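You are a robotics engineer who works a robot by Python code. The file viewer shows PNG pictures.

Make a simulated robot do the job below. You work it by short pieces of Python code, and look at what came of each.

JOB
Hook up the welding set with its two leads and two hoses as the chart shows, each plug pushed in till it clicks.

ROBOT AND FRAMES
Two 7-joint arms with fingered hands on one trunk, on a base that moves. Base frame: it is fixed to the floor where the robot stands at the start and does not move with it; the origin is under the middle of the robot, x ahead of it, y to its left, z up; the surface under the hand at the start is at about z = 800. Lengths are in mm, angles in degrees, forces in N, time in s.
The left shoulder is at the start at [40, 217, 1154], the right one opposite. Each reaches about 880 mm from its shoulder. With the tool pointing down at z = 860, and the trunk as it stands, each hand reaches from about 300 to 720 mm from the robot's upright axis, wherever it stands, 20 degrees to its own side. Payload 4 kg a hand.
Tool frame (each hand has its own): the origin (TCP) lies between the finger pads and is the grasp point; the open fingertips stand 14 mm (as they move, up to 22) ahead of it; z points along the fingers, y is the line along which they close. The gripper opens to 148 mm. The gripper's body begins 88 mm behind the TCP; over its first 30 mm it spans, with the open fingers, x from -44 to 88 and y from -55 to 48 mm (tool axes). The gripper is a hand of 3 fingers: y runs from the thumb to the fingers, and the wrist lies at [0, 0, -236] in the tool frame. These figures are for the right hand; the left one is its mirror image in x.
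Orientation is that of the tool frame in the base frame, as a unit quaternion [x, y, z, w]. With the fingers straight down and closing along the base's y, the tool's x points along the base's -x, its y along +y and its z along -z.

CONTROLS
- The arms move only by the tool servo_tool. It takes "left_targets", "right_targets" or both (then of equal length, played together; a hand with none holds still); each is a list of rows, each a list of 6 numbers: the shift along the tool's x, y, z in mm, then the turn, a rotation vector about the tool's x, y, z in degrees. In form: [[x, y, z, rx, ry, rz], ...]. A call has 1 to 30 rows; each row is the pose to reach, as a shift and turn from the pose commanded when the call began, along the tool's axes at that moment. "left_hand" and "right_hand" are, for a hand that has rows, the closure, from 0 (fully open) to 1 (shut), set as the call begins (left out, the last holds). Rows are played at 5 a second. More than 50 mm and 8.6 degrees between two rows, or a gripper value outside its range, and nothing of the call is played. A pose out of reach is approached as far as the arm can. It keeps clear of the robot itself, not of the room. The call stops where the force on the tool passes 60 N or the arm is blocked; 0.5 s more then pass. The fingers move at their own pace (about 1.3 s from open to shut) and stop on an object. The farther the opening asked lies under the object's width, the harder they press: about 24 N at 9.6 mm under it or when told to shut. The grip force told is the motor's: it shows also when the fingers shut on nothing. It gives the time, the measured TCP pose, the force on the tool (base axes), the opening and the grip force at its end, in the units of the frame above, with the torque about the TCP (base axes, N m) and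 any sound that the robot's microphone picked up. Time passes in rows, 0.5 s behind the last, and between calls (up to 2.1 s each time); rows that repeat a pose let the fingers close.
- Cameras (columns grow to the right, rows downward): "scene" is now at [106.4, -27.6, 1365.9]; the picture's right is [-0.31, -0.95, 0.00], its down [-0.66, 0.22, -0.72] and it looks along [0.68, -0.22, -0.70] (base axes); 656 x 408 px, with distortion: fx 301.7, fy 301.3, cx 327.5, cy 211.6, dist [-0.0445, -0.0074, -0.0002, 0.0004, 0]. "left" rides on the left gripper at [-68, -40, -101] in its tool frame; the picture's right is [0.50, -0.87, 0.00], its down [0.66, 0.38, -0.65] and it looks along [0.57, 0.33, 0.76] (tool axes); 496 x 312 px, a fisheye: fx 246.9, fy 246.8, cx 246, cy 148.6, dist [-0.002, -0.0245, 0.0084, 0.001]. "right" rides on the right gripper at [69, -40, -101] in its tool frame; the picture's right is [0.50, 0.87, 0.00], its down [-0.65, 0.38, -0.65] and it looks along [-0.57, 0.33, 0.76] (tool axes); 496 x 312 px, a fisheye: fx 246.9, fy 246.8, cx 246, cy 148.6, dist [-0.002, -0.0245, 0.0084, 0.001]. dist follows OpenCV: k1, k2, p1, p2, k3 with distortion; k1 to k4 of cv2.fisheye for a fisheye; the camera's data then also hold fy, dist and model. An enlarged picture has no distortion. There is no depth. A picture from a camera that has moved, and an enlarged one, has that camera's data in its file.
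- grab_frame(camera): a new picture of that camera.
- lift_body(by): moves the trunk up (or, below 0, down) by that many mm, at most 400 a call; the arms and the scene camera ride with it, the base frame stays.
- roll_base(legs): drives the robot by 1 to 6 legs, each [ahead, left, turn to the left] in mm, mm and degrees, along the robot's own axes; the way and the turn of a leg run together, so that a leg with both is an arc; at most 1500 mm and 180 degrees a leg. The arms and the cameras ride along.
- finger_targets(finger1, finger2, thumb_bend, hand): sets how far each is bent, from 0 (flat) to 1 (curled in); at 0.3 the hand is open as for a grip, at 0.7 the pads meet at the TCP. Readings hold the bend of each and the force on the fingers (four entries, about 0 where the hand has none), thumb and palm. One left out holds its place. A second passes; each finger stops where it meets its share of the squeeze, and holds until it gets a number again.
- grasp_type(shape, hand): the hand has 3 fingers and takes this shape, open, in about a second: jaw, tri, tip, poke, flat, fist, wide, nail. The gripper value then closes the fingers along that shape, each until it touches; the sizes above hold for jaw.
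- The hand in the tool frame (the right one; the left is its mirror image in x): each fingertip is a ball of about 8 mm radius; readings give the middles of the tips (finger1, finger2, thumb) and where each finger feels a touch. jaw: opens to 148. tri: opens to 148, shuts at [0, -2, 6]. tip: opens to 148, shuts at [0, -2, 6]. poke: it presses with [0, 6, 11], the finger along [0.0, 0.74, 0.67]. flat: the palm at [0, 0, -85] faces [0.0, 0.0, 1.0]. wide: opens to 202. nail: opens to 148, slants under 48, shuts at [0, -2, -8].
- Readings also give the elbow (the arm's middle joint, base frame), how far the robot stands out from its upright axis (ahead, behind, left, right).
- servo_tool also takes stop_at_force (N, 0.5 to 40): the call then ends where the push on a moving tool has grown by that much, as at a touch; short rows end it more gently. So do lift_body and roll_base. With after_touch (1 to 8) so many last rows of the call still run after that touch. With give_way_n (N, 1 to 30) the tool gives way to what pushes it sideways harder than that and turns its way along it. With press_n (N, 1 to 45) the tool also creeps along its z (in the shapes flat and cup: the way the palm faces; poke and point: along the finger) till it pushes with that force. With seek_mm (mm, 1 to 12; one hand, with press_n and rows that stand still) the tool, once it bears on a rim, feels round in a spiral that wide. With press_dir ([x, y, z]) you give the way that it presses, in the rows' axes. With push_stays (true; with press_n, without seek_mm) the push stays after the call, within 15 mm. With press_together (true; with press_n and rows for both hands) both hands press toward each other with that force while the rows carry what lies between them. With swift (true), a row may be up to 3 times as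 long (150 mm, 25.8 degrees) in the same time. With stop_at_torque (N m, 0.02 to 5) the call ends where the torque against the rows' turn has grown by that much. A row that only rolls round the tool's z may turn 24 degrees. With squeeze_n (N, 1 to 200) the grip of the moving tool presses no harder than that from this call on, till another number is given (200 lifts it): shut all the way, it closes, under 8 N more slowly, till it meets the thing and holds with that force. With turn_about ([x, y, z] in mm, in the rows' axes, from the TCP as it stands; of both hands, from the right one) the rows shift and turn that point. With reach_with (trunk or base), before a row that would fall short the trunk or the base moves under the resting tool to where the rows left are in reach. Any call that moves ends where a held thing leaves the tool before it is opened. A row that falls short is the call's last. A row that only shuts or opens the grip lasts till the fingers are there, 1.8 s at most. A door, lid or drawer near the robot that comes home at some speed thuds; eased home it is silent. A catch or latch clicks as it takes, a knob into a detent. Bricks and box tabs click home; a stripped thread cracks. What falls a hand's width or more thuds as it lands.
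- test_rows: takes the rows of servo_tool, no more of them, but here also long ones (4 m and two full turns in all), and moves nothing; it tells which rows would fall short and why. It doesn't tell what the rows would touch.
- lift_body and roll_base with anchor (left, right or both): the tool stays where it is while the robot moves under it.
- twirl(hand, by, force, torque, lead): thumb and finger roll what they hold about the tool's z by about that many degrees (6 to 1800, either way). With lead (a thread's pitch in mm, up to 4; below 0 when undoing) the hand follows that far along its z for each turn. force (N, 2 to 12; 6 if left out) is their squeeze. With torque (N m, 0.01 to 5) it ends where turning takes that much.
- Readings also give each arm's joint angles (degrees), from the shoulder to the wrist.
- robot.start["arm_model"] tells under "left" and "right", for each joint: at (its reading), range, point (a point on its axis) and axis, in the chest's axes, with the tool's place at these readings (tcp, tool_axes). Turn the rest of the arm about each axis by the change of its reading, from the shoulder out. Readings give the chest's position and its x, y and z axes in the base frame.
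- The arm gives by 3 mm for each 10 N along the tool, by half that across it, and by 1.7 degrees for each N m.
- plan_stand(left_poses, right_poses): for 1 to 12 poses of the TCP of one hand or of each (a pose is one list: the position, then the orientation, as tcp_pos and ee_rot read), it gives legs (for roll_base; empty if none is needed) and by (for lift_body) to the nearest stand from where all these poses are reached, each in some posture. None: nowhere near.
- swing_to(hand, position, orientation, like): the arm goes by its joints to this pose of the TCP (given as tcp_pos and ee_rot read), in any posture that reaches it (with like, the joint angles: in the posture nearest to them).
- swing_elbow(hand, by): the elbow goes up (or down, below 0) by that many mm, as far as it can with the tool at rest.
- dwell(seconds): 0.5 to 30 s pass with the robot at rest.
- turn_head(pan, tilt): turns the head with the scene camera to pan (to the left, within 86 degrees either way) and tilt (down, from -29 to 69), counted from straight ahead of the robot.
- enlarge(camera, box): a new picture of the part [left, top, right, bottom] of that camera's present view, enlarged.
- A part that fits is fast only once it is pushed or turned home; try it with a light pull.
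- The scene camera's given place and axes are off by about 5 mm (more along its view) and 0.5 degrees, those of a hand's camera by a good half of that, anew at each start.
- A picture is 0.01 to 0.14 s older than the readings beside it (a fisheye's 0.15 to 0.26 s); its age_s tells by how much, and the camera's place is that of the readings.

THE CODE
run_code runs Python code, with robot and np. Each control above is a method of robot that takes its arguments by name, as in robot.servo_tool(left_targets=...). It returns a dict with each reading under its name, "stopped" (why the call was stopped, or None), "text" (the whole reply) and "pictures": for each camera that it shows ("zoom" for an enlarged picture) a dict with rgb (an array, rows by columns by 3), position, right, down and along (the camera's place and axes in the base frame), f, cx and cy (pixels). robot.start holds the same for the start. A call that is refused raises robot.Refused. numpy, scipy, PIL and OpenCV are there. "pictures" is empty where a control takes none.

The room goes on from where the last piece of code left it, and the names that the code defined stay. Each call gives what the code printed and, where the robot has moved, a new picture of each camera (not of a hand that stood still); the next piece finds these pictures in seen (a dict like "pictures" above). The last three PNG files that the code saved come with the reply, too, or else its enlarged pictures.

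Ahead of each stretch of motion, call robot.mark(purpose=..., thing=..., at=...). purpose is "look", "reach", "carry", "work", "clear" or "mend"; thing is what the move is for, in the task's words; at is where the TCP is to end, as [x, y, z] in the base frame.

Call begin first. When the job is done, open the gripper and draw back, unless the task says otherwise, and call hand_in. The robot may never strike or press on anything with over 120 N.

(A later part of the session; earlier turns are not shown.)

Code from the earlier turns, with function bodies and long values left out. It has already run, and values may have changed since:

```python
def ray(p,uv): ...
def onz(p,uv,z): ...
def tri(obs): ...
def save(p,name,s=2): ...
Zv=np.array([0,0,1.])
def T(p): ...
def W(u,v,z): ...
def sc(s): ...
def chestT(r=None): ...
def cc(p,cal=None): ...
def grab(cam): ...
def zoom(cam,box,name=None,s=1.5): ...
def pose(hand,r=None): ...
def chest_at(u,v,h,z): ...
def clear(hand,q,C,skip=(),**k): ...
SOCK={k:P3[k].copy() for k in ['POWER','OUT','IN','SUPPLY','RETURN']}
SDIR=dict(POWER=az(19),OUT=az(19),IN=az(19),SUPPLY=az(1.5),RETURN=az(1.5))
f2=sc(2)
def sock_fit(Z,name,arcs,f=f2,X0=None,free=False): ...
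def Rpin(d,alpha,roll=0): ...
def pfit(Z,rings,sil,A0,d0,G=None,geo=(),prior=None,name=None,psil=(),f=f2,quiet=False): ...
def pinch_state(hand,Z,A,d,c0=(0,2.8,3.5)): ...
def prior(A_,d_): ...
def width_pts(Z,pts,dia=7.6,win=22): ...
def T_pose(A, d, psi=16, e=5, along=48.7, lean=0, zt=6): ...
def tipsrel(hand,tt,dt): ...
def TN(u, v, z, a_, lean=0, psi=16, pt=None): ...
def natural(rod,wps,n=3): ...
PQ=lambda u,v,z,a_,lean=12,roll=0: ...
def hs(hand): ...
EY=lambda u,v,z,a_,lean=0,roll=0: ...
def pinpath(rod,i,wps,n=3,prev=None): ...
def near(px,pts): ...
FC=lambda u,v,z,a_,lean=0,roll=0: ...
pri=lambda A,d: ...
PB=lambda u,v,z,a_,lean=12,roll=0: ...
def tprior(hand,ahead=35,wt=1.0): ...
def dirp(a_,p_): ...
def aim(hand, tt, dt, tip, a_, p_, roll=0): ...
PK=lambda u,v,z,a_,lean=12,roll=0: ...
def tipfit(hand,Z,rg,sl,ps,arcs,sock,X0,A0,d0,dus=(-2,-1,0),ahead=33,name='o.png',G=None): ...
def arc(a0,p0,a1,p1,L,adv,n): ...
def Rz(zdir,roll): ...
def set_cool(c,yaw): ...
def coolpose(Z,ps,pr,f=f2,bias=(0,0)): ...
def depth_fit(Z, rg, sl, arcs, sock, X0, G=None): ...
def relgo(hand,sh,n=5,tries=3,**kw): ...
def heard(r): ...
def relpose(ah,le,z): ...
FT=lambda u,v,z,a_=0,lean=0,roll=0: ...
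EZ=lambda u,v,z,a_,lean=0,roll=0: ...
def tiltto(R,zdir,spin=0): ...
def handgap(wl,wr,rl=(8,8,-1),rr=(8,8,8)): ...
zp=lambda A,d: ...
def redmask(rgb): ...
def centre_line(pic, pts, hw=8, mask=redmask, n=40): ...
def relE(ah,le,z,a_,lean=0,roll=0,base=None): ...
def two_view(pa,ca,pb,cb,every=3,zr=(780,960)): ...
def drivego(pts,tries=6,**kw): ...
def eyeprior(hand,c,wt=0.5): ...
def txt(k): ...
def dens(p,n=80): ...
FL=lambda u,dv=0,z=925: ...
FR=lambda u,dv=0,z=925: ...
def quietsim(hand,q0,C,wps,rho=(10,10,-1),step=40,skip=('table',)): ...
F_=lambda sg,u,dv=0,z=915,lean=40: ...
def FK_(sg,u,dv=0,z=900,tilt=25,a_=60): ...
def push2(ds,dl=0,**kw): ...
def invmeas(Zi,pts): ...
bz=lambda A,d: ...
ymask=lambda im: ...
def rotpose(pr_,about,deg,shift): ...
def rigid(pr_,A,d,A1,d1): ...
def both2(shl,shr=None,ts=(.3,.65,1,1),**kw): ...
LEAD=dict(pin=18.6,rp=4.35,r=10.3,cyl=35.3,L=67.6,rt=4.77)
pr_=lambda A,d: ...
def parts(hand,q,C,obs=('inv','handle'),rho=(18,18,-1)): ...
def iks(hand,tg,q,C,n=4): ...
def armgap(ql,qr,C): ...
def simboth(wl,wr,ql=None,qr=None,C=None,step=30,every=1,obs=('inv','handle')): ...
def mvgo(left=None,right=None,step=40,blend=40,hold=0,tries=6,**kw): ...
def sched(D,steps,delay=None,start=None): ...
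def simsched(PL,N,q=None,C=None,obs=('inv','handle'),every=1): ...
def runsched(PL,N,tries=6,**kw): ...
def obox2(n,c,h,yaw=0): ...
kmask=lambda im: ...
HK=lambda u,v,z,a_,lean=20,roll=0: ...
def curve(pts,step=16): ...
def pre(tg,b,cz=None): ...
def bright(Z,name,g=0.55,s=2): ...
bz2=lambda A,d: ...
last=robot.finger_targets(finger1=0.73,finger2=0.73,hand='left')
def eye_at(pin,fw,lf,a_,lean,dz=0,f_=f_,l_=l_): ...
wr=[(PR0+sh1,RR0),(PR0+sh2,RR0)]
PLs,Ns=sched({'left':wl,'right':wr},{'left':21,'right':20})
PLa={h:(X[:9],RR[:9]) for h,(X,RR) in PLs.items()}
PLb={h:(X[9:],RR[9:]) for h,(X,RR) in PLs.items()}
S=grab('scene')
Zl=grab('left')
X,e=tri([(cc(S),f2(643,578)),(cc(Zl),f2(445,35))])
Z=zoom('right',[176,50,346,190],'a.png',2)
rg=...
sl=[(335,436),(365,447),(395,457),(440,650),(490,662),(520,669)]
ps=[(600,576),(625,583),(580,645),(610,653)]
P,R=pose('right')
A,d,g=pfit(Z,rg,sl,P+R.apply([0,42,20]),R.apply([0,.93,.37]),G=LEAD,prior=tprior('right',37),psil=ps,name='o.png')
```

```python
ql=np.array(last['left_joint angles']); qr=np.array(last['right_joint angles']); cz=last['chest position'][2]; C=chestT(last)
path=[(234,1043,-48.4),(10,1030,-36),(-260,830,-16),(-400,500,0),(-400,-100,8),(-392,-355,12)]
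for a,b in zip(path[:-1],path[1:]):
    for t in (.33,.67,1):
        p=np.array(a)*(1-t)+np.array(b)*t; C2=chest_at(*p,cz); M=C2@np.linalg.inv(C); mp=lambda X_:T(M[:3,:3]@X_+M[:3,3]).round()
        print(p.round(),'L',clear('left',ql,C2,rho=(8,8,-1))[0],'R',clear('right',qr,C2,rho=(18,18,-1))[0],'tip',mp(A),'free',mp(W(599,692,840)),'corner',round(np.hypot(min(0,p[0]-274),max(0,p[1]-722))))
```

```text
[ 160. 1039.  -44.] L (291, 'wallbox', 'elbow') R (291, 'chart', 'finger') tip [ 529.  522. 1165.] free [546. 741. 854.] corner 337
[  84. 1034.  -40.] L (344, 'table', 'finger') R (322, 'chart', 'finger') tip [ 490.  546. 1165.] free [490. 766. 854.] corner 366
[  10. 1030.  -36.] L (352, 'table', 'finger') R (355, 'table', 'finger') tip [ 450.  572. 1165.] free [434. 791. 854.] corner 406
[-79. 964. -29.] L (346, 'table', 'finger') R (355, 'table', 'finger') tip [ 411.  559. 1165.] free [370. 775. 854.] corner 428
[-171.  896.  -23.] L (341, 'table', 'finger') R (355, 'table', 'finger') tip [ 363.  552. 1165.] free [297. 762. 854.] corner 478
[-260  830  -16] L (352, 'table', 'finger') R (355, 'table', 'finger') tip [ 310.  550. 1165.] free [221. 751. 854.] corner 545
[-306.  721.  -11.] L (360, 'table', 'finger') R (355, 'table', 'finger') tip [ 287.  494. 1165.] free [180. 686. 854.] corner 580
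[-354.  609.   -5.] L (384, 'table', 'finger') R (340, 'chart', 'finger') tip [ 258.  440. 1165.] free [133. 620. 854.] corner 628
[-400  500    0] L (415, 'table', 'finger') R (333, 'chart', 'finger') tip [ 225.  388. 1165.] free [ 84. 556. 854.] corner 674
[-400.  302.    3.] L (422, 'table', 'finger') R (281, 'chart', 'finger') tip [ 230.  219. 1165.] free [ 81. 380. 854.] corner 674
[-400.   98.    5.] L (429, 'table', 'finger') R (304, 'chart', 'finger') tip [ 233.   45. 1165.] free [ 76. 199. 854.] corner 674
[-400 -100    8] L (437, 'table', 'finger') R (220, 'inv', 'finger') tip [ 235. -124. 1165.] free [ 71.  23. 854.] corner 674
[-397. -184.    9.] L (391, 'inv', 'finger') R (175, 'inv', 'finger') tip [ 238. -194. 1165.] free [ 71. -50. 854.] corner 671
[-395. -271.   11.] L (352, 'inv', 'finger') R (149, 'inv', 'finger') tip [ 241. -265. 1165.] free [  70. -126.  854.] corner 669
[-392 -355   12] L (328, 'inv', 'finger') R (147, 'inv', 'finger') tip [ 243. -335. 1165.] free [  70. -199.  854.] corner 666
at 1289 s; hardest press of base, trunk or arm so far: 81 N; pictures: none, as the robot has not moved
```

```python
robot.mark(purpose='carry',thing='black lead to INVERTER MINUS',at=[float(x) for x in W(240,-341,1142)])
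r=drivego([(10,1030,-36),(-260,830,-16),(-385,500,0),(-385,-100,8),(-358,-360,12)]); hs('left'); hs('right')
Z=zoom('right',[176,50,346,190],'a.png',2)
S=grab('scene'); save(S,'b.png',2)
```

```text
t 1292.6 stopped: stopped in leg 2: the held thing left the tool; the commanded pose is now the measured one | base [  -5. 1017.] -34.5 | L [ 394.1  825.4 1130.4] F [-0.3  0.3 -0.8] | R [ 430.9  572.2 1142.2] F [-0.3  0.6 -0.7]
t 1294.9 stopped: stopped in leg 1: the held thing left the tool; the commanded pose is now the measured one | base [ -14. 1014.] -34.4 | L [ 383.2  827.  1129.8] F [-0.3 -0.4 -0.3] | R [ 422.1  574.  1144.5] F [-0.4  0.5 -1. ]
t 1297.0 stopped: stopped in leg 1: the held thing left the tool; the commanded pose is now the measured one | base [ -12. 1015.] -34.3 | L [ 382.6  825.5 1129.8] F [-0.2  0.2  0. ] | R [ 420.9  574.7 1143.8] F [0.5 0.4 0.1]
t 1307.1 stopped: None | base [-393. -360.] 10.3 | L [  22.8 -220.9 1126.5] F [ 0.1 -0.5  0.9] | R [ 227.  -372.7 1141.7] F [ 0.5  0.8 -0.3]
   left bend [0.72, 0.72, 1.0] ff [0.0, 0.0, 0.1, 0.0, 0.1] tips [[-5.0, 1.9, 3.6], [4.6, 1.6, 3.7], [0.6, 27.1, -35.1]] touch None force [ 0.1 -0.5  0.9] tq [-53.7   4.   20. ]
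   right bend [0.66, 0.66, 0.92] ff [9.3, 9.4, 0.0, 0.0, 0.0] tips [[15.5, 3.5, 6.4], [-16.1, 2.9, 5.5], [-0.3, 23.3, -24.2]] touch [[10.2, 3.3, 5.5], [-10.0, 3.3, 6.1], None] force [ 0.5  0.8 -0.3] tq [ 24.1 -76.3   0. ]
at 1310 s; hardest press of base, trunk or arm so far: 81 N; pictures: scene, right, left, a.png, b.png
```

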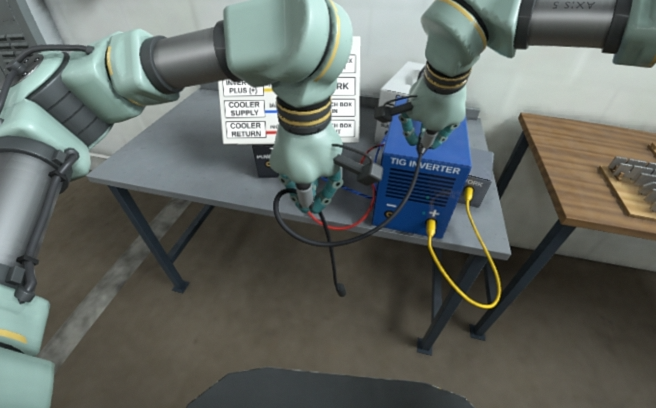

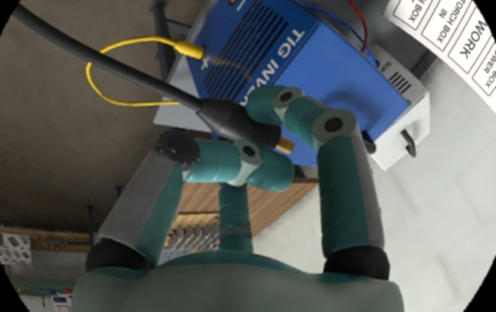

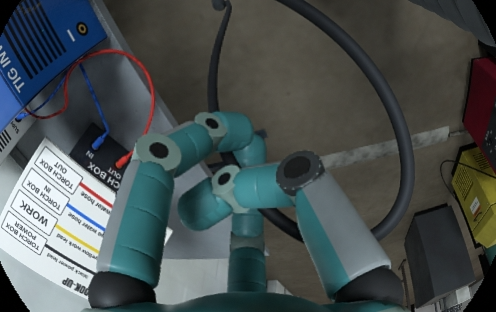

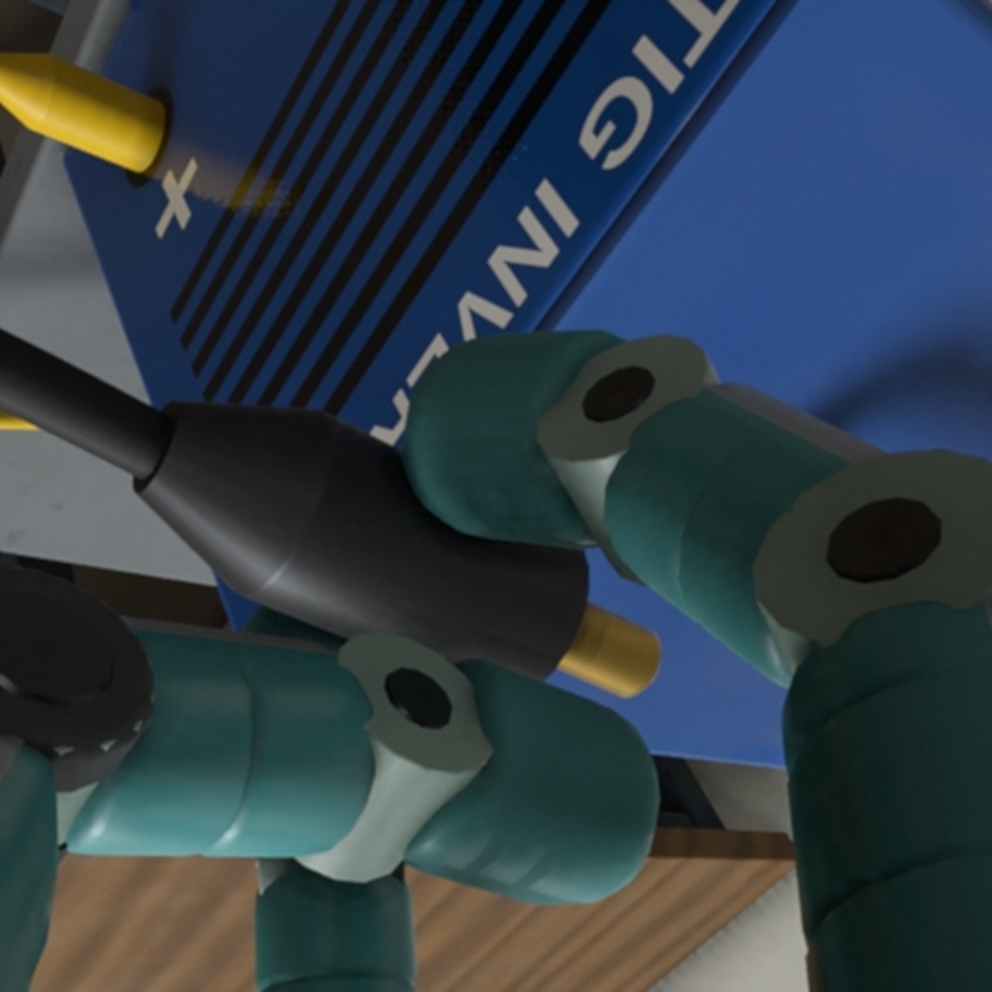

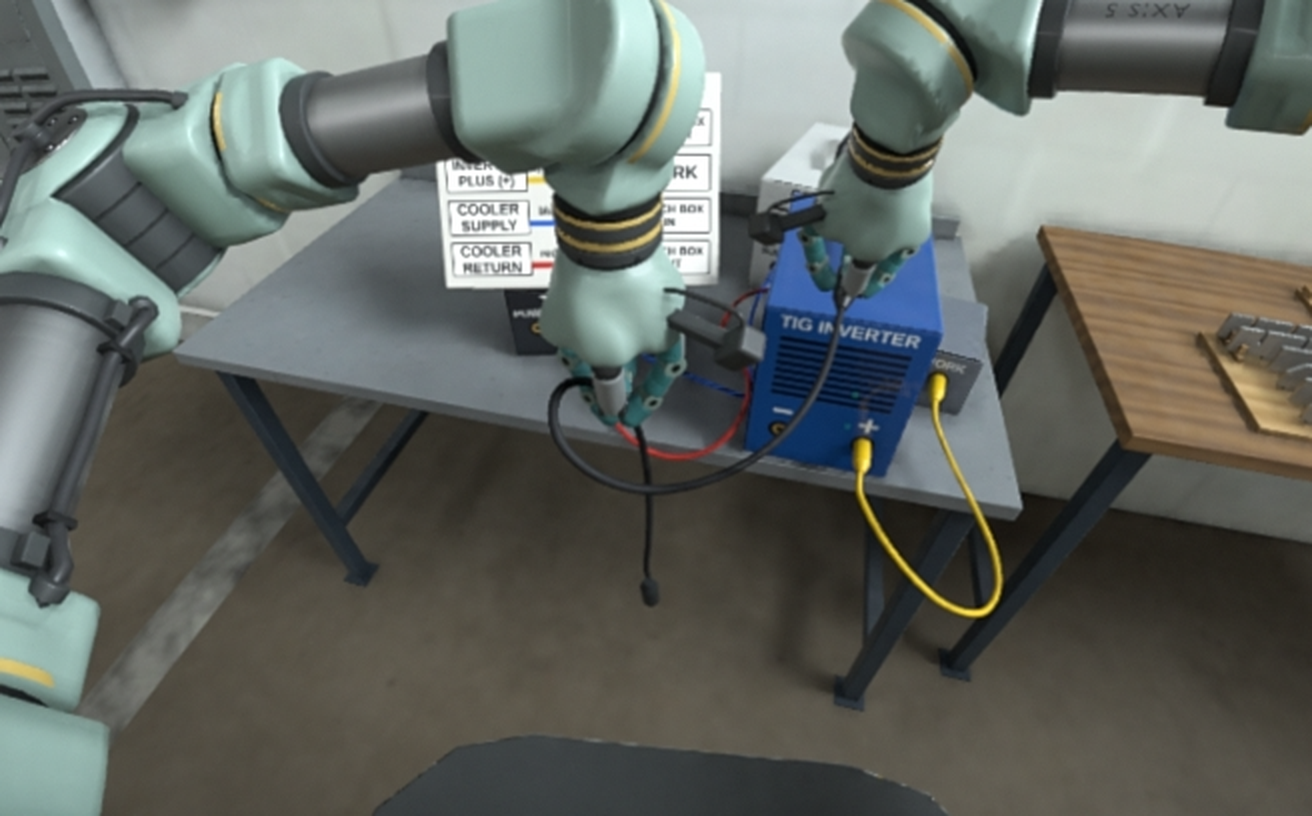

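```python
rg={'tip':[(659,645),(658,668),(645,688),(628,696)],'face':[(586,562),(587,595),(575,635),(556,668),(545,679)],'cone':[(322,490),(305,535),(285,568),(265,590)],'tail':[(172,407),(172,440),(160,470),(141,489)]}
sl=[(345,420),(370,434),(395,448),(280,610),(310,623),(340,636)]; ps=[(600,608),(635,624),(570,673),(605,689)]
P,R=pose('right')
A,d,g=pfit(Z,rg,sl,P+R.apply([0,42,15]),R.apply([0,.97,.2]),G=LEAD,prior=tprior('right',37),psil=ps,name='o.png'); st=pinch_state('right',Z,A,d,c0=np.array(last['right_touch'][:2],float).mean(0))
A2,d2,g=pfit(Z,rg,sl,A,d,G=LEAD,psil=ps); st2=pinch_state('right',Z,A2,d2,c0=np.array(last['right_touch'][:2],float).mean(0))
Zl=zoom('left',[55,5,115,55],'c.png',1.5)
Zs=zoom('scene',[360,190,450,245],'b.png',2)
```

```text
pfit rms 0.31 tip [ 269.2 -376.3 1143.3] az -5.0 pitch 9.8 {}
  in hand: tip [-5.1 39.3 12.9] a_rel 12.7 yaw -7.5 ahead 37.1 pivot [-0.3  3.5  4.8]
pfit rms 0.16 tip [ 271.6 -377.4 1142.1] az -3.8 pitch 11.7 {}
  in hand: tip [-6.4 41.1 14.9] a_rel 10.9 yaw -6.2 ahead 39.3 pivot [-2.1  2.7  7.5]
at 1315 s; hardest press of base, trunk or arm so far: 81 N; pictures: o.png, c.png, b.png
```

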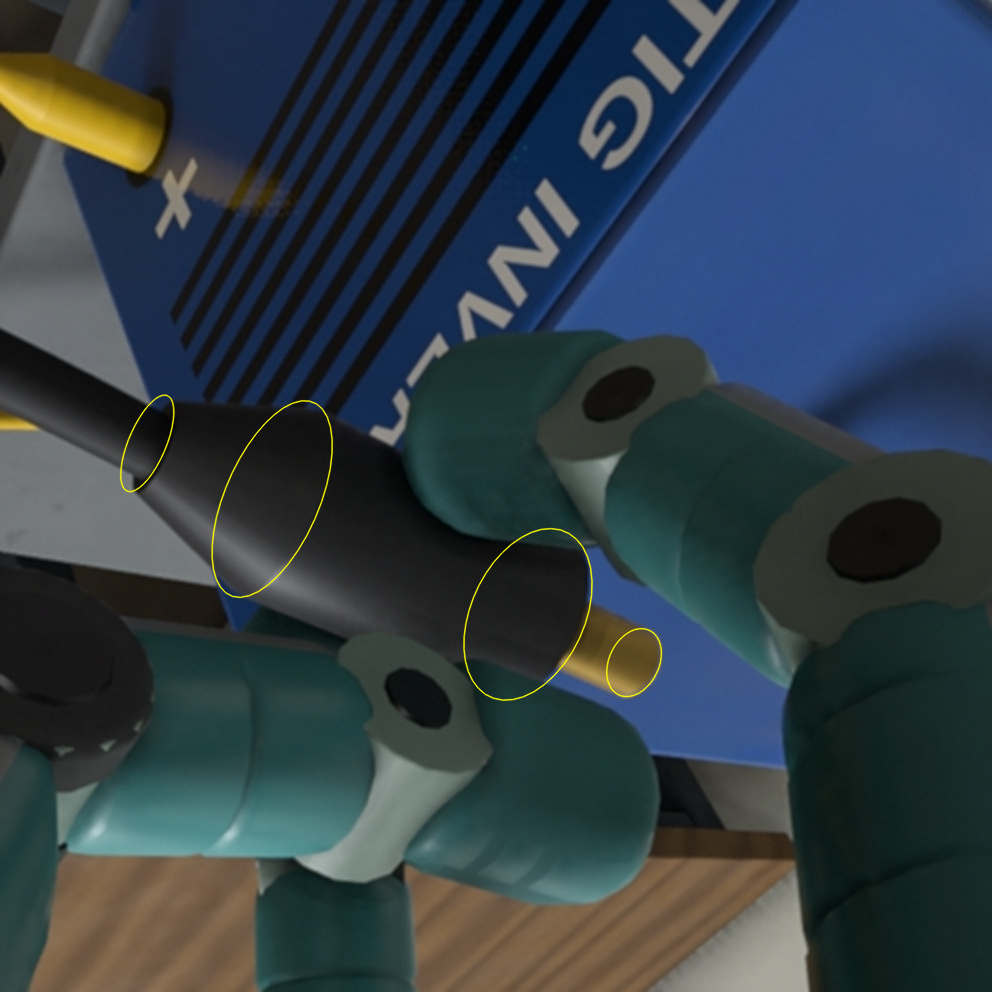

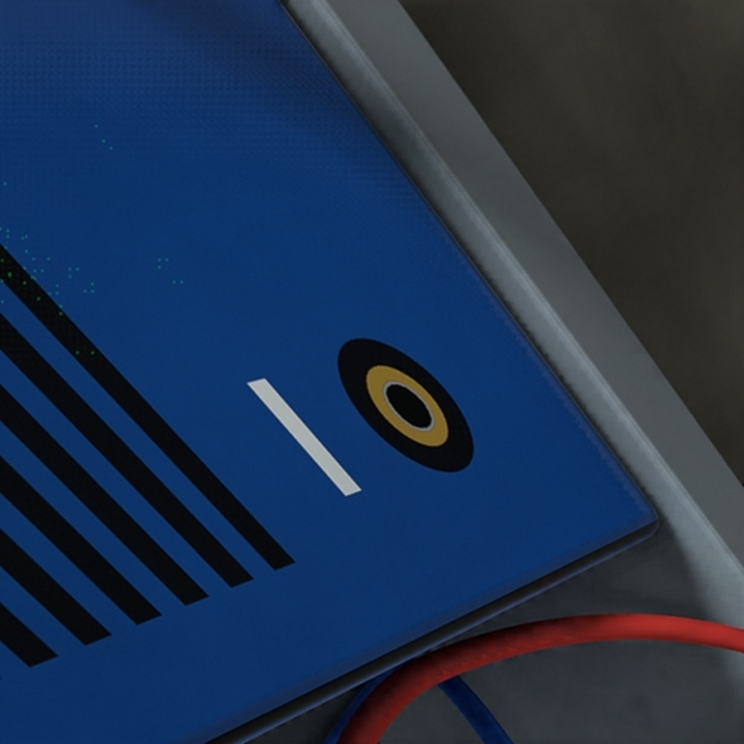

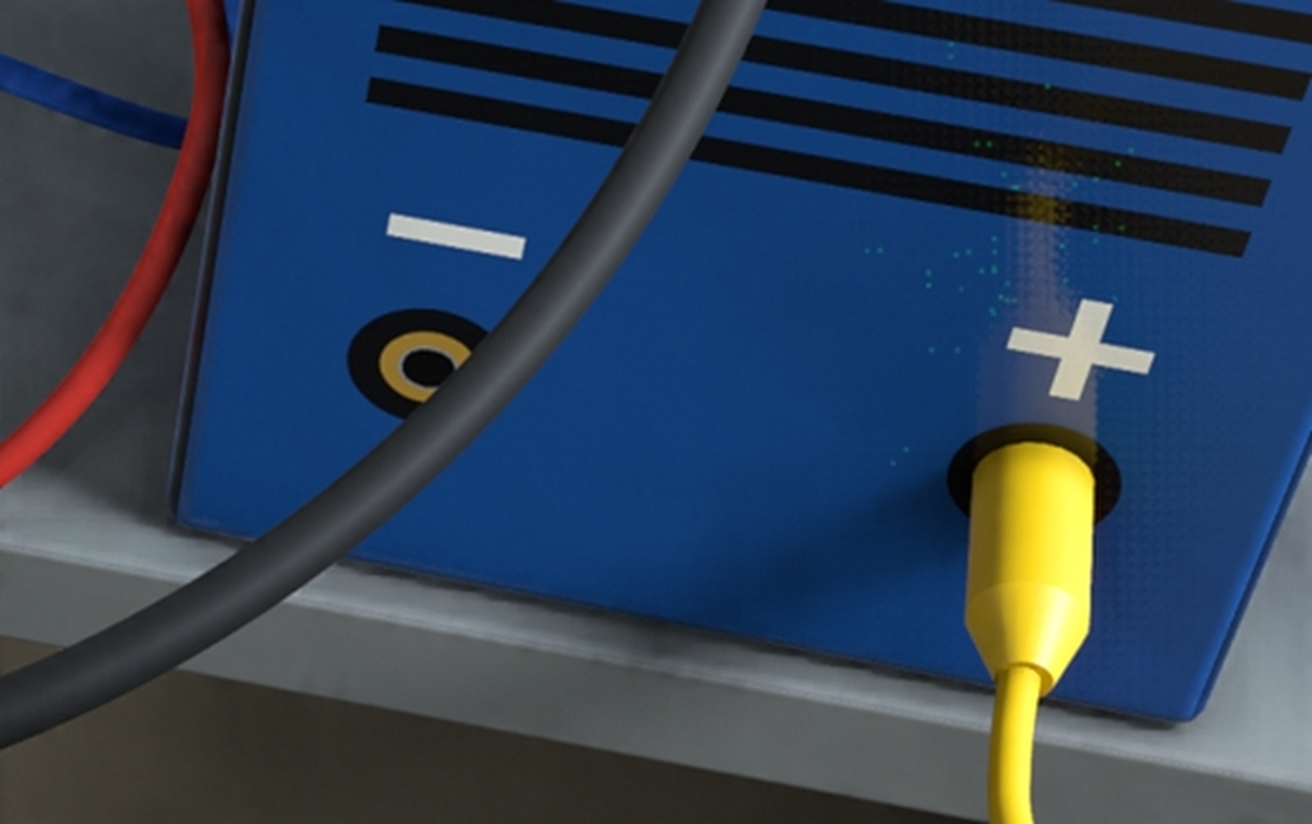

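```python
Xm,e=tri([(cc(Zl),sc(1.5)(408,405)),(cc(Zs),f2(428,366))]); print(T(Xm),e,'stored',T(SOCK['MINUS']),T(onz(cc(Zl),sc(1.5)(408,405),861)),T(onz(cc(Zs),f2(428,366),861)),'PLUS',T(onz(cc(Zs),f2(1034,480),861)))
Am=(A+A2)/2; dm=(d+d2)/np.linalg.norm(d+d2)
Sm=SOCK['MINUS']; nM=SDIR['MINUS']; print(T(nM*100))
tR=rigid(pose('right'),Am,dm,Sm-nM*24,nM); tL=rigid(pose('left'),Am,dm,Sm-nM*24,nM); tL=(tL[0]+Zv*8,tL[1])
print('R',T(tR[0]),[T(tR[1].apply(e)*100).round() for e in np.eye(3)]); print('L',T(tL[0]),[T(tL[1].apply(e)*100).round() for e in np.eye(3)])
mR=rigid(pose('right'),Am,dm,Sm-nM*42+Zv*70,nM); mL=rigid(pose('left'),Am,dm,Sm-nM*42+Zv*70,nM); mL=(mL[0]+Zv*8,mL[1])
ql,qr=simboth([mL,tL],[mR,tR],step=22,every=2); print(ql.round(),qr.round())
```

```text
[ 313.9 -341.5  861.8] [1.6, 1.6] stored [ 312.5 -340.   861. ] [ 316.5 -342.6  861. ] [ 312.8 -340.6  861. ] PLUS [ 313.8 -450.9  861. ]
[100.  -0.   0.]
R [ 245.5 -339.1  868.2] [array([-12.,  99.,   1.]), array([97., 11., 21.]), array([ 21.,   4., -98.])]
L [  31.2 -203.3  900.5] [array([-25.,  97.,   6.]), array([96., 26., -9.]), array([-10.,   3., -99.])]
0 [  18. -220. 1120.] [ 225. -372. 1135.] err 0 0 mg [20, 33] gap (87, 'finger', 'cam') L {} R {}
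2 [  17. -216. 1087.] [ 225. -365. 1094.] err 0 0 mg [23, 32] gap (86, 'finger', 'cam') L {} R {}
4 [  16. -212. 1053.] [ 226. -358. 1054.] err 0 0 mg [26, 32] gap (85, 'finger', 'cam') L {} R {'finger': 66}
6 [  15. -209. 1020.] [ 226. -352. 1013.] err 0 0 mg [29, 31] gap (85, 'finger', 'cam') L {} R {'finger': 59, 'thumb': 66}
8 [  15. -205.  986.] [ 227. -345.  973.] err 0 0 mg [32, 31] gap (84, 'finger', 'cam') L {} R {'finger': 56, 'thumb': 64}
10 [  19. -204.  953.] [ 231. -340.  932.] err 0 0 mg [36, 31] gap (84, 'finger', 'cam') L {} R {'finger': 51, 'thumb': 60, 'body': 66}
12 [  26. -203.  920.] [ 239. -339.  892.] err 0 0 mg [40, 31] gap (85, 'finger', 'cam') L {} R {'finger': 42, 'thumb': 51, 'body': 57}
14 [  31. -203.  901.] [ 245. -339.  868.] err 0 0 mg [42, 30] gap (87, 'finger', 'cam') L {} R {'finger': 36, 'thumb': 45, 'body': 51}
[  71.   23.  -82.  101.  119. -121.  123.] [  89.   14. -116.   68. -111.   68. -137.]
at 1315 s; hardest press of base, trunk or arm so far: 81 N; pictures: none, as the robot has not moved
```

```python
robot.mark(purpose='carry',thing='black lead plug to INVERTER MINUS',at=[float(x) for x in tR[0]])
r=mvgo(left=[mL,tL],right=[mR,tR],step=22,hold=1); hs('left'); hs('right')
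Z=zoom('right',[196,100,336,205],'a.png',2); bright(Z,'a.png',0.8)
```

```text
t 1320.0 stopped: None | base [-393. -360.] 10.3 | L [  33.2 -208.6  901.9] F [-0.4  0.6 -1.1] | R [ 248.9 -345.5  868.9] F [ 1.2 -0.5  0.3]
left at [  33.2 -208.6  901.9] err [ 2.  -5.3  1.4] deg 0.2 q [70.5, 22.4, -80.1, 101.9, 120.1, -123.2, 125.0]
right at [ 248.9 -345.5  868.9] err [ 3.4 -6.4  0.7] deg 0.4 q [89.6, 14.6, -116.7, 69.8, -111.0, 67.8, -136.2]
   left bend [0.72, 0.72, 1.0] ff [0.0, 0.1, 0.0, 0.0, 0.0] tips [[-5.0, 1.9, 3.6], [4.6, 1.6, 3.7], [0.6, 27.1, -35.1]] touch None force [-0.4  0.6 -1.1] tq [ -3.    9.5 -40. ]
   right bend [0.66, 0.66, 0.93] ff [9.2, 9.2, 0.0, 0.0, 0.1] tips [[15.5, 3.5, 6.4], [-16.1, 2.9, 5.5], [-0.3, 23.3, -24.2]] touch [[9.6, 4.0, 5.9], [-10.1, 2.8, 6.1], None] force [ 1.2 -0.5  0.3] tq [ 6.5 12.5  0. ]
at 1322 s; hardest press of base, trunk or arm so far: 81 N; pictures: scene, right, left, a.png
```

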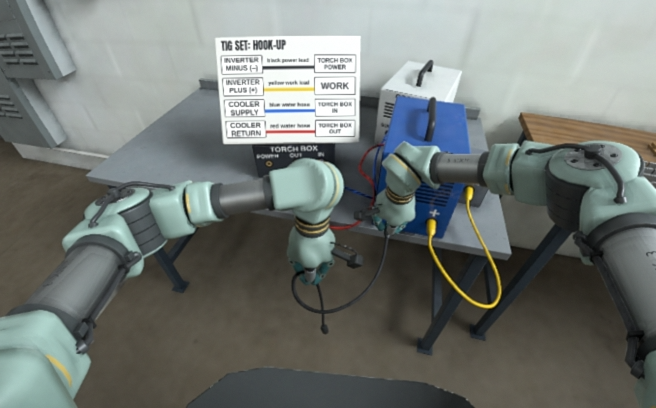

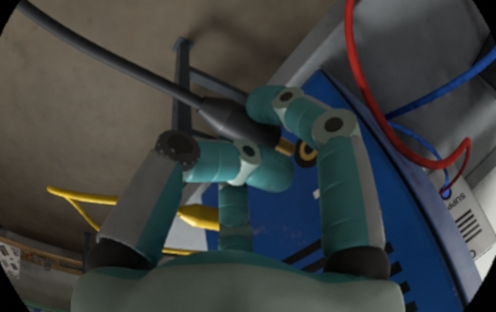

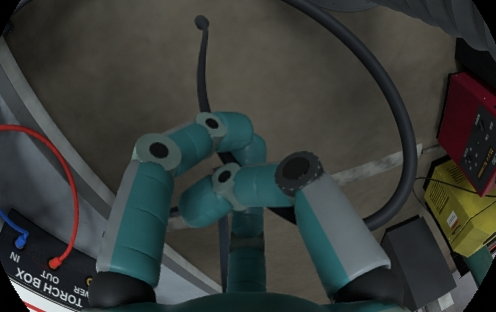

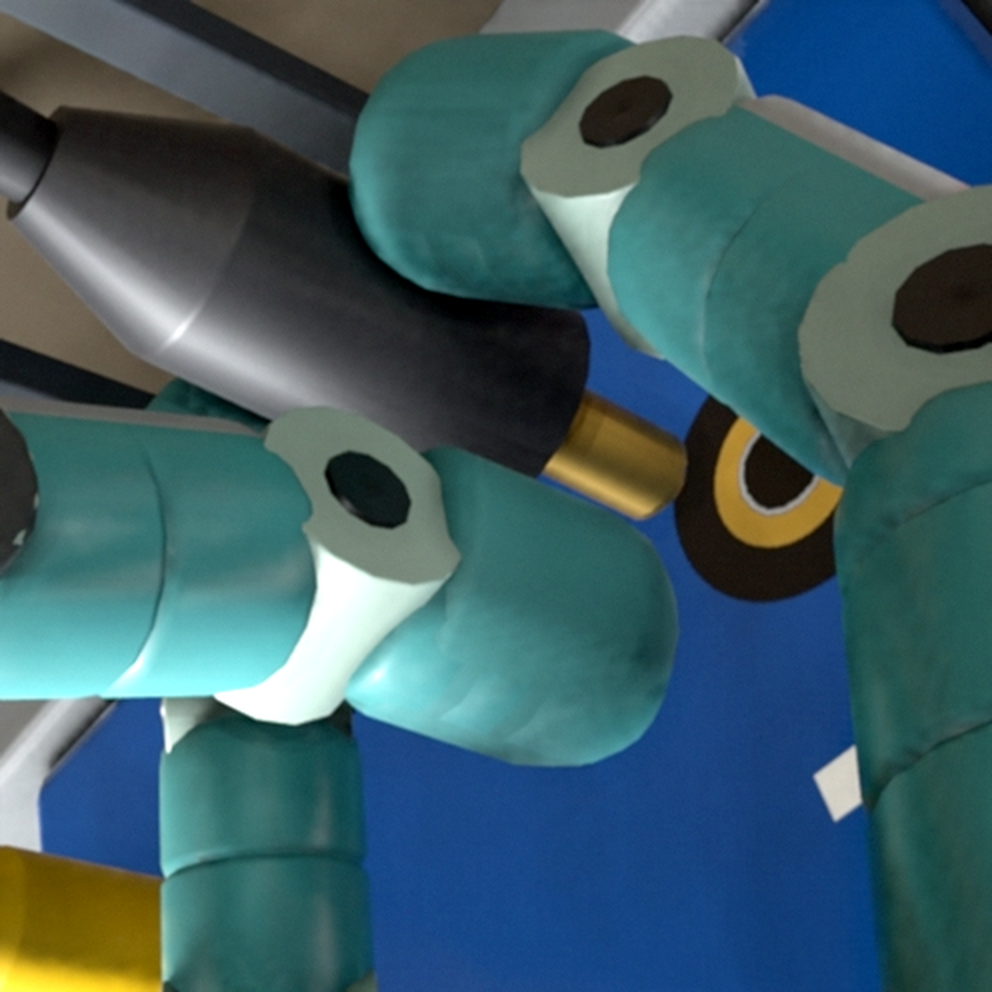

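```python
rg={'tip':[(686,455),(684,480),(670,503),(645,518)],'face':[(585,320),(589,355),(582,398),(565,438),(541,475)],'cone':[(252,190),(238,235),(212,285),(180,330),(158,355)],'tail':[(57,115),(55,150),(40,185),(18,214)]}
sl=[(275,140),(310,163),(340,180),(190,376),(230,398),(265,416)]; ps=[(600,397),(650,423),(675,437),(560,483),(600,501),(630,515)]
arcs={30.2:[(708,398),(686,440),(675,510),(686,560),(718,591),(762,602),(810,592),(832,576)],18:[(738,418),(720,452),(715,490),(727,527),(765,547),(805,538),(832,512)],10.4:[(757,436),(746,462),(748,490),(770,508),(795,500),(811,478)]}
A,d,st=tipfit('right',Z,rg,sl,ps,arcs,'MINUS',W(313.5,-341,861.3),Am,nM,dus=(-1,0,1),ahead=37,G=LEAD)
A2,d2,g=pfit(Z,rg,sl,A,d,G=LEAD,psil=ps); Ss=sock_fit(Z,'MINUS',arcs,X0=W(313.5,-341,861.3)); print('free plug: tip-socket',T(A2-Ss))
Zs=zoom('scene',[355,185,425,245],'b.png',2); bright(Zs,'b.png',0.8)
```

```text
pfit rms 0.24 tip [ 291.8 -345.3  866.4] az 0.3 pitch 4.8 {}
  in hand: tip [-6.2 41.1 11.9] a_rel 7.4 yaw -6.8 ahead 38.6 pivot [-1.6  3.1  6.9]
  touch mid [-0.2  3.4  6. ]
socket [ 315.2 -343.5  856.5] rms 0.29
   free: tip-socket (in,left,up) [-23.3  -1.8   9.9]
socket [ 312.6 -342.2  858.5] rms 0.31
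   tip-socket (in,left,up) [-20.8  -3.2   7.9]
socket [ 313.6 -342.7  857.8] rms 0.30
   tip-socket (in,left,up) [-21.7  -2.6   8.7]
socket [ 314.5 -343.2  857. ] rms 0.29
   tip-socket (in,left,up) [-22.7  -2.1   9.4]
pfit rms 0.17 tip [ 293.  -345.8  865.6] az 1.0 pitch 6.0 {}
socket [ 313.6 -342.7  857.8] rms 0.30
free plug: tip-socket [-20.5  -3.2   7.8]
at 1322 s; hardest press of base, trunk or arm so far: 81 N; pictures: o.png, b.png
```

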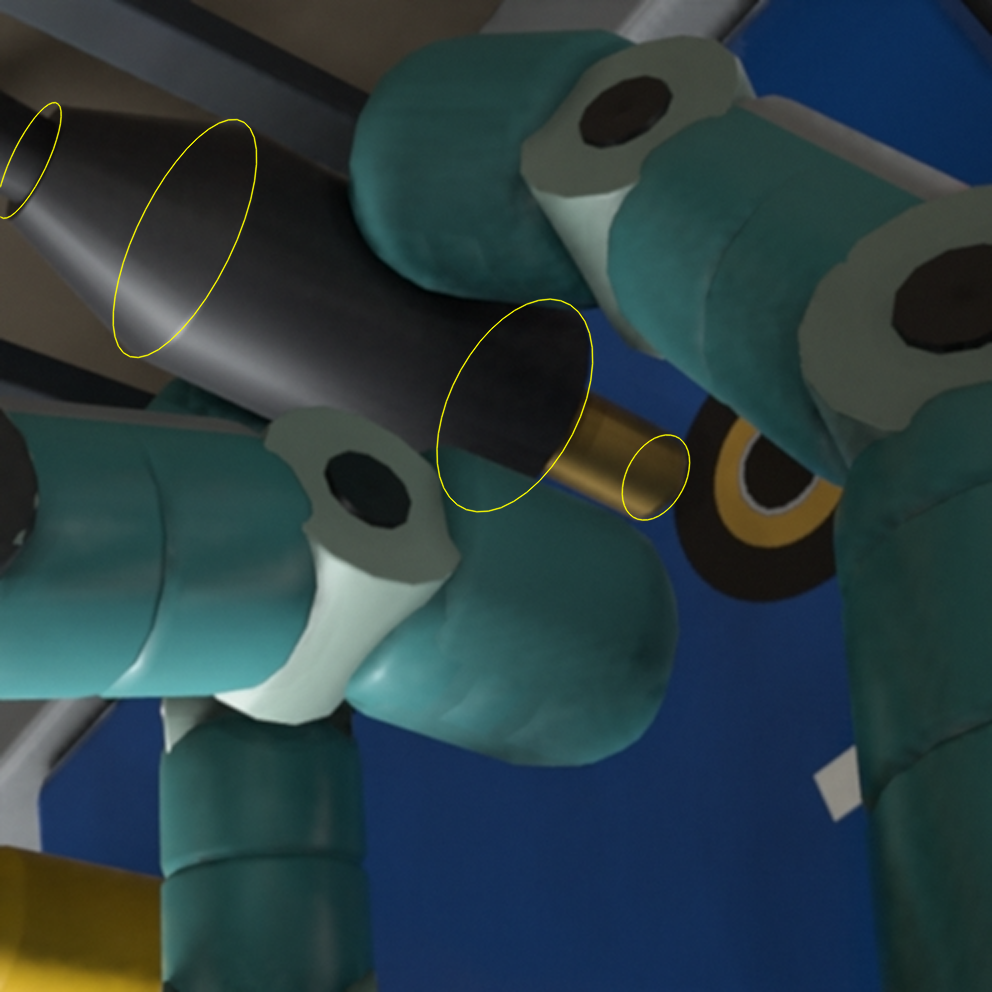

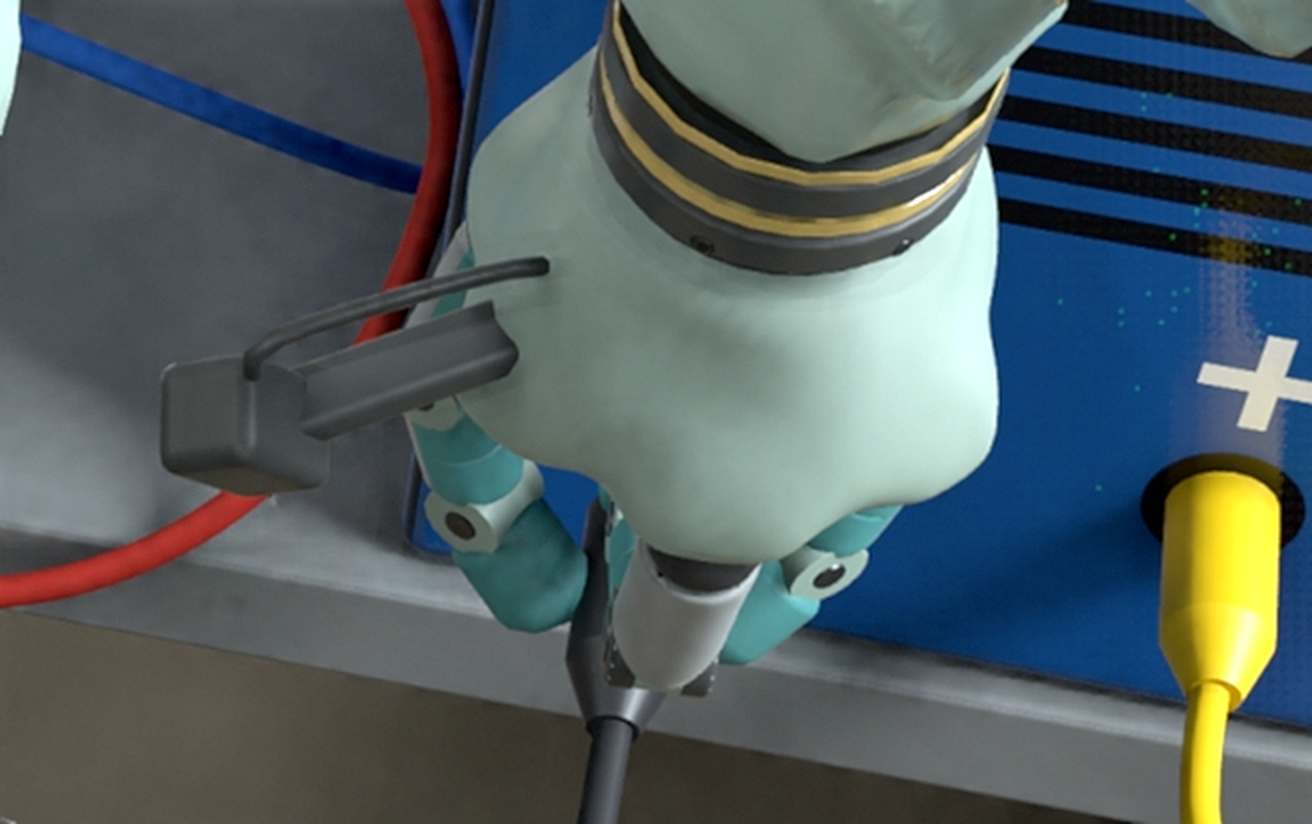

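```python
sh=W(10,2.8,-7.5)
r=both2(sh+Zv*45+W(8,-10,0),sh,ts=(.2,.45,.7,.9,1,1))
Z=zoom('right',[196,100,336,205],'a.png',2); bright(Z,'a.png',0.8)
```

```text
moved L [17.  -8.2 39.3] R [10.4  2.  -7.4] | None | heard None | F [ 0.1 -0.1  0.2] [-0.8 -0.6 -1.3]
   left bend [0.72, 0.72, 1.0] ff [0.1, 0.1, 0.0, 0.0, 0.0] tips [[-5.0, 1.9, 3.6], [4.6, 1.6, 3.7], [0.6, 27.1, -35.1]] touch None force [ 0.1 -0.1  0.2] tq [  3.5  22.1 -50. ]
   right bend [0.66, 0.66, 0.93] ff [9.3, 9.3, 0.0, 0.0, 0.0] tips [[15.5, 3.5, 6.4], [-16.1, 2.9, 5.5], [-0.3, 23.3, -24.2]] touch [[11.1, 3.8, 6.3], [-10.6, 2.9, 6.5], None] force [-0.8 -0.6 -1.3] tq [16.1 15.6  0. ]
at 1326 s; hardest press of base, trunk or arm so far: 81 N; pictures: scene, right, left, a.png
```

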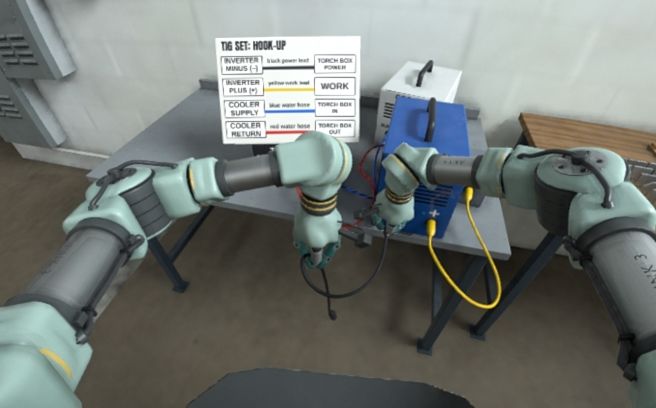

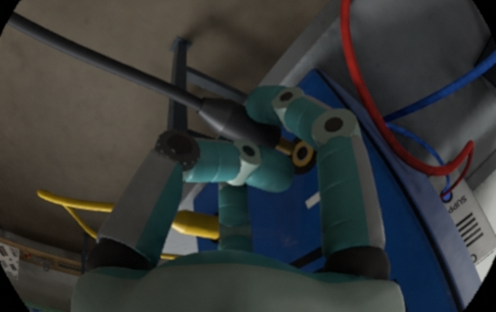

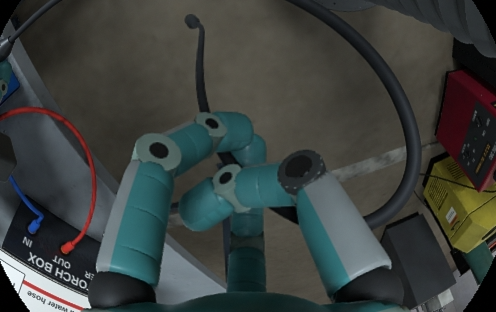

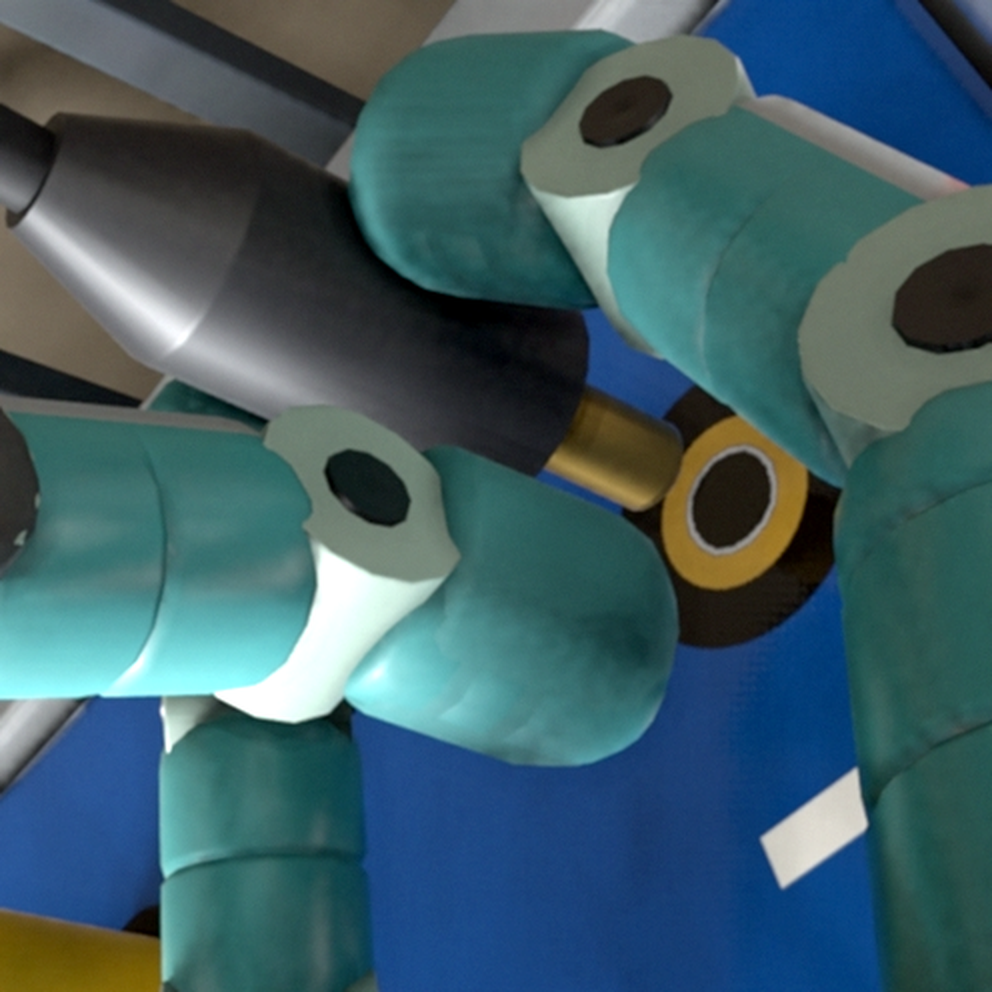

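```python
rg={'tip':[(683,445),(679,474),(665,497),(641,511)],'face':[(583,318),(588,352),(582,394),(565,435),(540,474)],'cone':[(254,190),(240,238),(214,290),(182,336),(160,361)],'tail':[(54,122),(53,157),(38,194),(17,223)]}
sl=[(275,143),(310,165),(340,181),(190,379),(230,400),(265,417)]; ps=[(600,391),(645,413),(670,425),(560,480),(600,497),(625,508)]
arcs={30.2:[(690,387),(665,418),(700,646),(745,643),(790,620),(825,578)],18:[(735,416),(695,440),(668,490),(663,540),(685,582),(720,588),(765,565),(798,520),(808,478)],10.4:[(743,452),(715,466),(694,500),(697,535),(720,550),(752,535),(771,495),(766,463)]}
A,d,st=tipfit('right',Z,rg,sl,ps,arcs,'MINUS',W(313.5,-341,861.3),A,d,dus=(-2,0,2),ahead=37,G=LEAD)
A2,d2,g=pfit(Z,rg,sl,A,d,G=LEAD,psil=ps); Ss=sock_fit(Z,'MINUS',arcs,X0=W(313.5,-341,861.3)); print('free plug: tip-socket',T(A2-Ss))
o,v=ray(cc(Z),f2(733,500)); print('ray',T(v*100))
```

```text
pfit rms 0.36 tip [ 301.1 -343.9  858.7] az -0.6 pitch 1.8 {}
  in hand: tip [-5.4 39.8 11.6] a_rel 10.2 yaw -7.5 ahead 37.2 pivot [-0.5  3.5  5. ]
  touch mid [0.2 3.3 6.4]
socket [ 314.6 -344.4  857.2] rms 0.22
   free: tip-socket (in,left,up) [-13.4   0.5   1.4]
socket [ 311.9 -343.   859.4] rms 0.32
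   tip-socket (in,left,up) [-10.8  -0.8  -0.7]
socket [ 313.6 -343.9  858. ] rms 0.24
   tip-socket (in,left,up) [-12.5   0.1   0.7]
socket [ 315.4 -344.8  856.6] rms 0.23
   tip-socket (in,left,up) [-14.2   1.    2.1]
pfit rms 0.20 tip [ 303.5 -344.9  857. ] az 0.8 pitch 4.0 {}
socket [ 313.6 -343.9  858. ] rms 0.24
free plug: tip-socket [-10.2  -0.9  -0.9]
ray [ 72.3 -35.6 -59.1]
at 1326 s; hardest press of base, trunk or arm so far: 81 N; pictures: o.png
```

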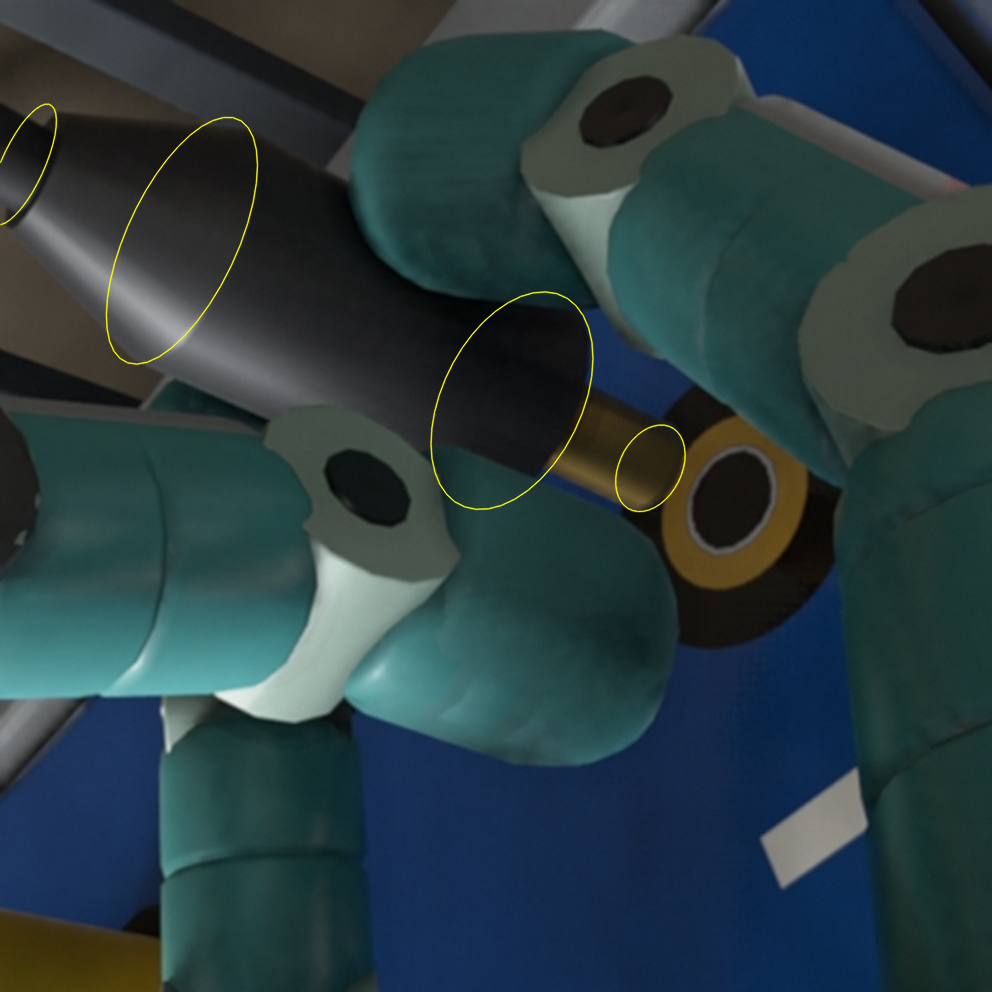

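```python
robot.mark(purpose='work',thing='black lead plug into INVERTER MINUS',at=[float(x) for x in pose('right')[0]+nM*24])
sh=W(13,0.5,0.4)
r=both2(sh,sh,ts=(.25,.5,.7,.85,1,1),stop_at_force=3)
Z=zoom('right',[196,100,336,205],'a.png',2); bright(Z,'a.png',0.8)
```

```text
moved L [14.8  2.7 -0.6] R [13.7  0.8  1. ] | None | heard None | F [-0.1 -1.2 -0.9] [ 0.9 -0.6  0.1]
   left bend [0.72, 0.72, 1.0] ff [0.0, 0.0, 0.0, 0.1, 0.0] tips [[-5.0, 1.9, 3.6], [4.6, 1.6, 3.7], [0.1, 25.8, -35.7]] touch None force [-0.1 -1.2 -0.9] tq [-25.6 -18.6 -10. ]
   right bend [0.66, 0.66, 0.93] ff [9.1, 9.3, 0.0, 0.0, 0.1] tips [[15.5, 3.5, 6.4], [-16.1, 2.9, 5.5], [-0.3, 23.3, -24.2]] touch [[9.2, 3.8, 6.5], [-10.9, 2.8, 6.0], None] force [ 0.9 -0.6  0.1] tq [ -9.5  -3.  -10. ]
at 1330 s; hardest press of base, trunk or arm so far: 81 N; pictures: scene, right, left, a.png
```

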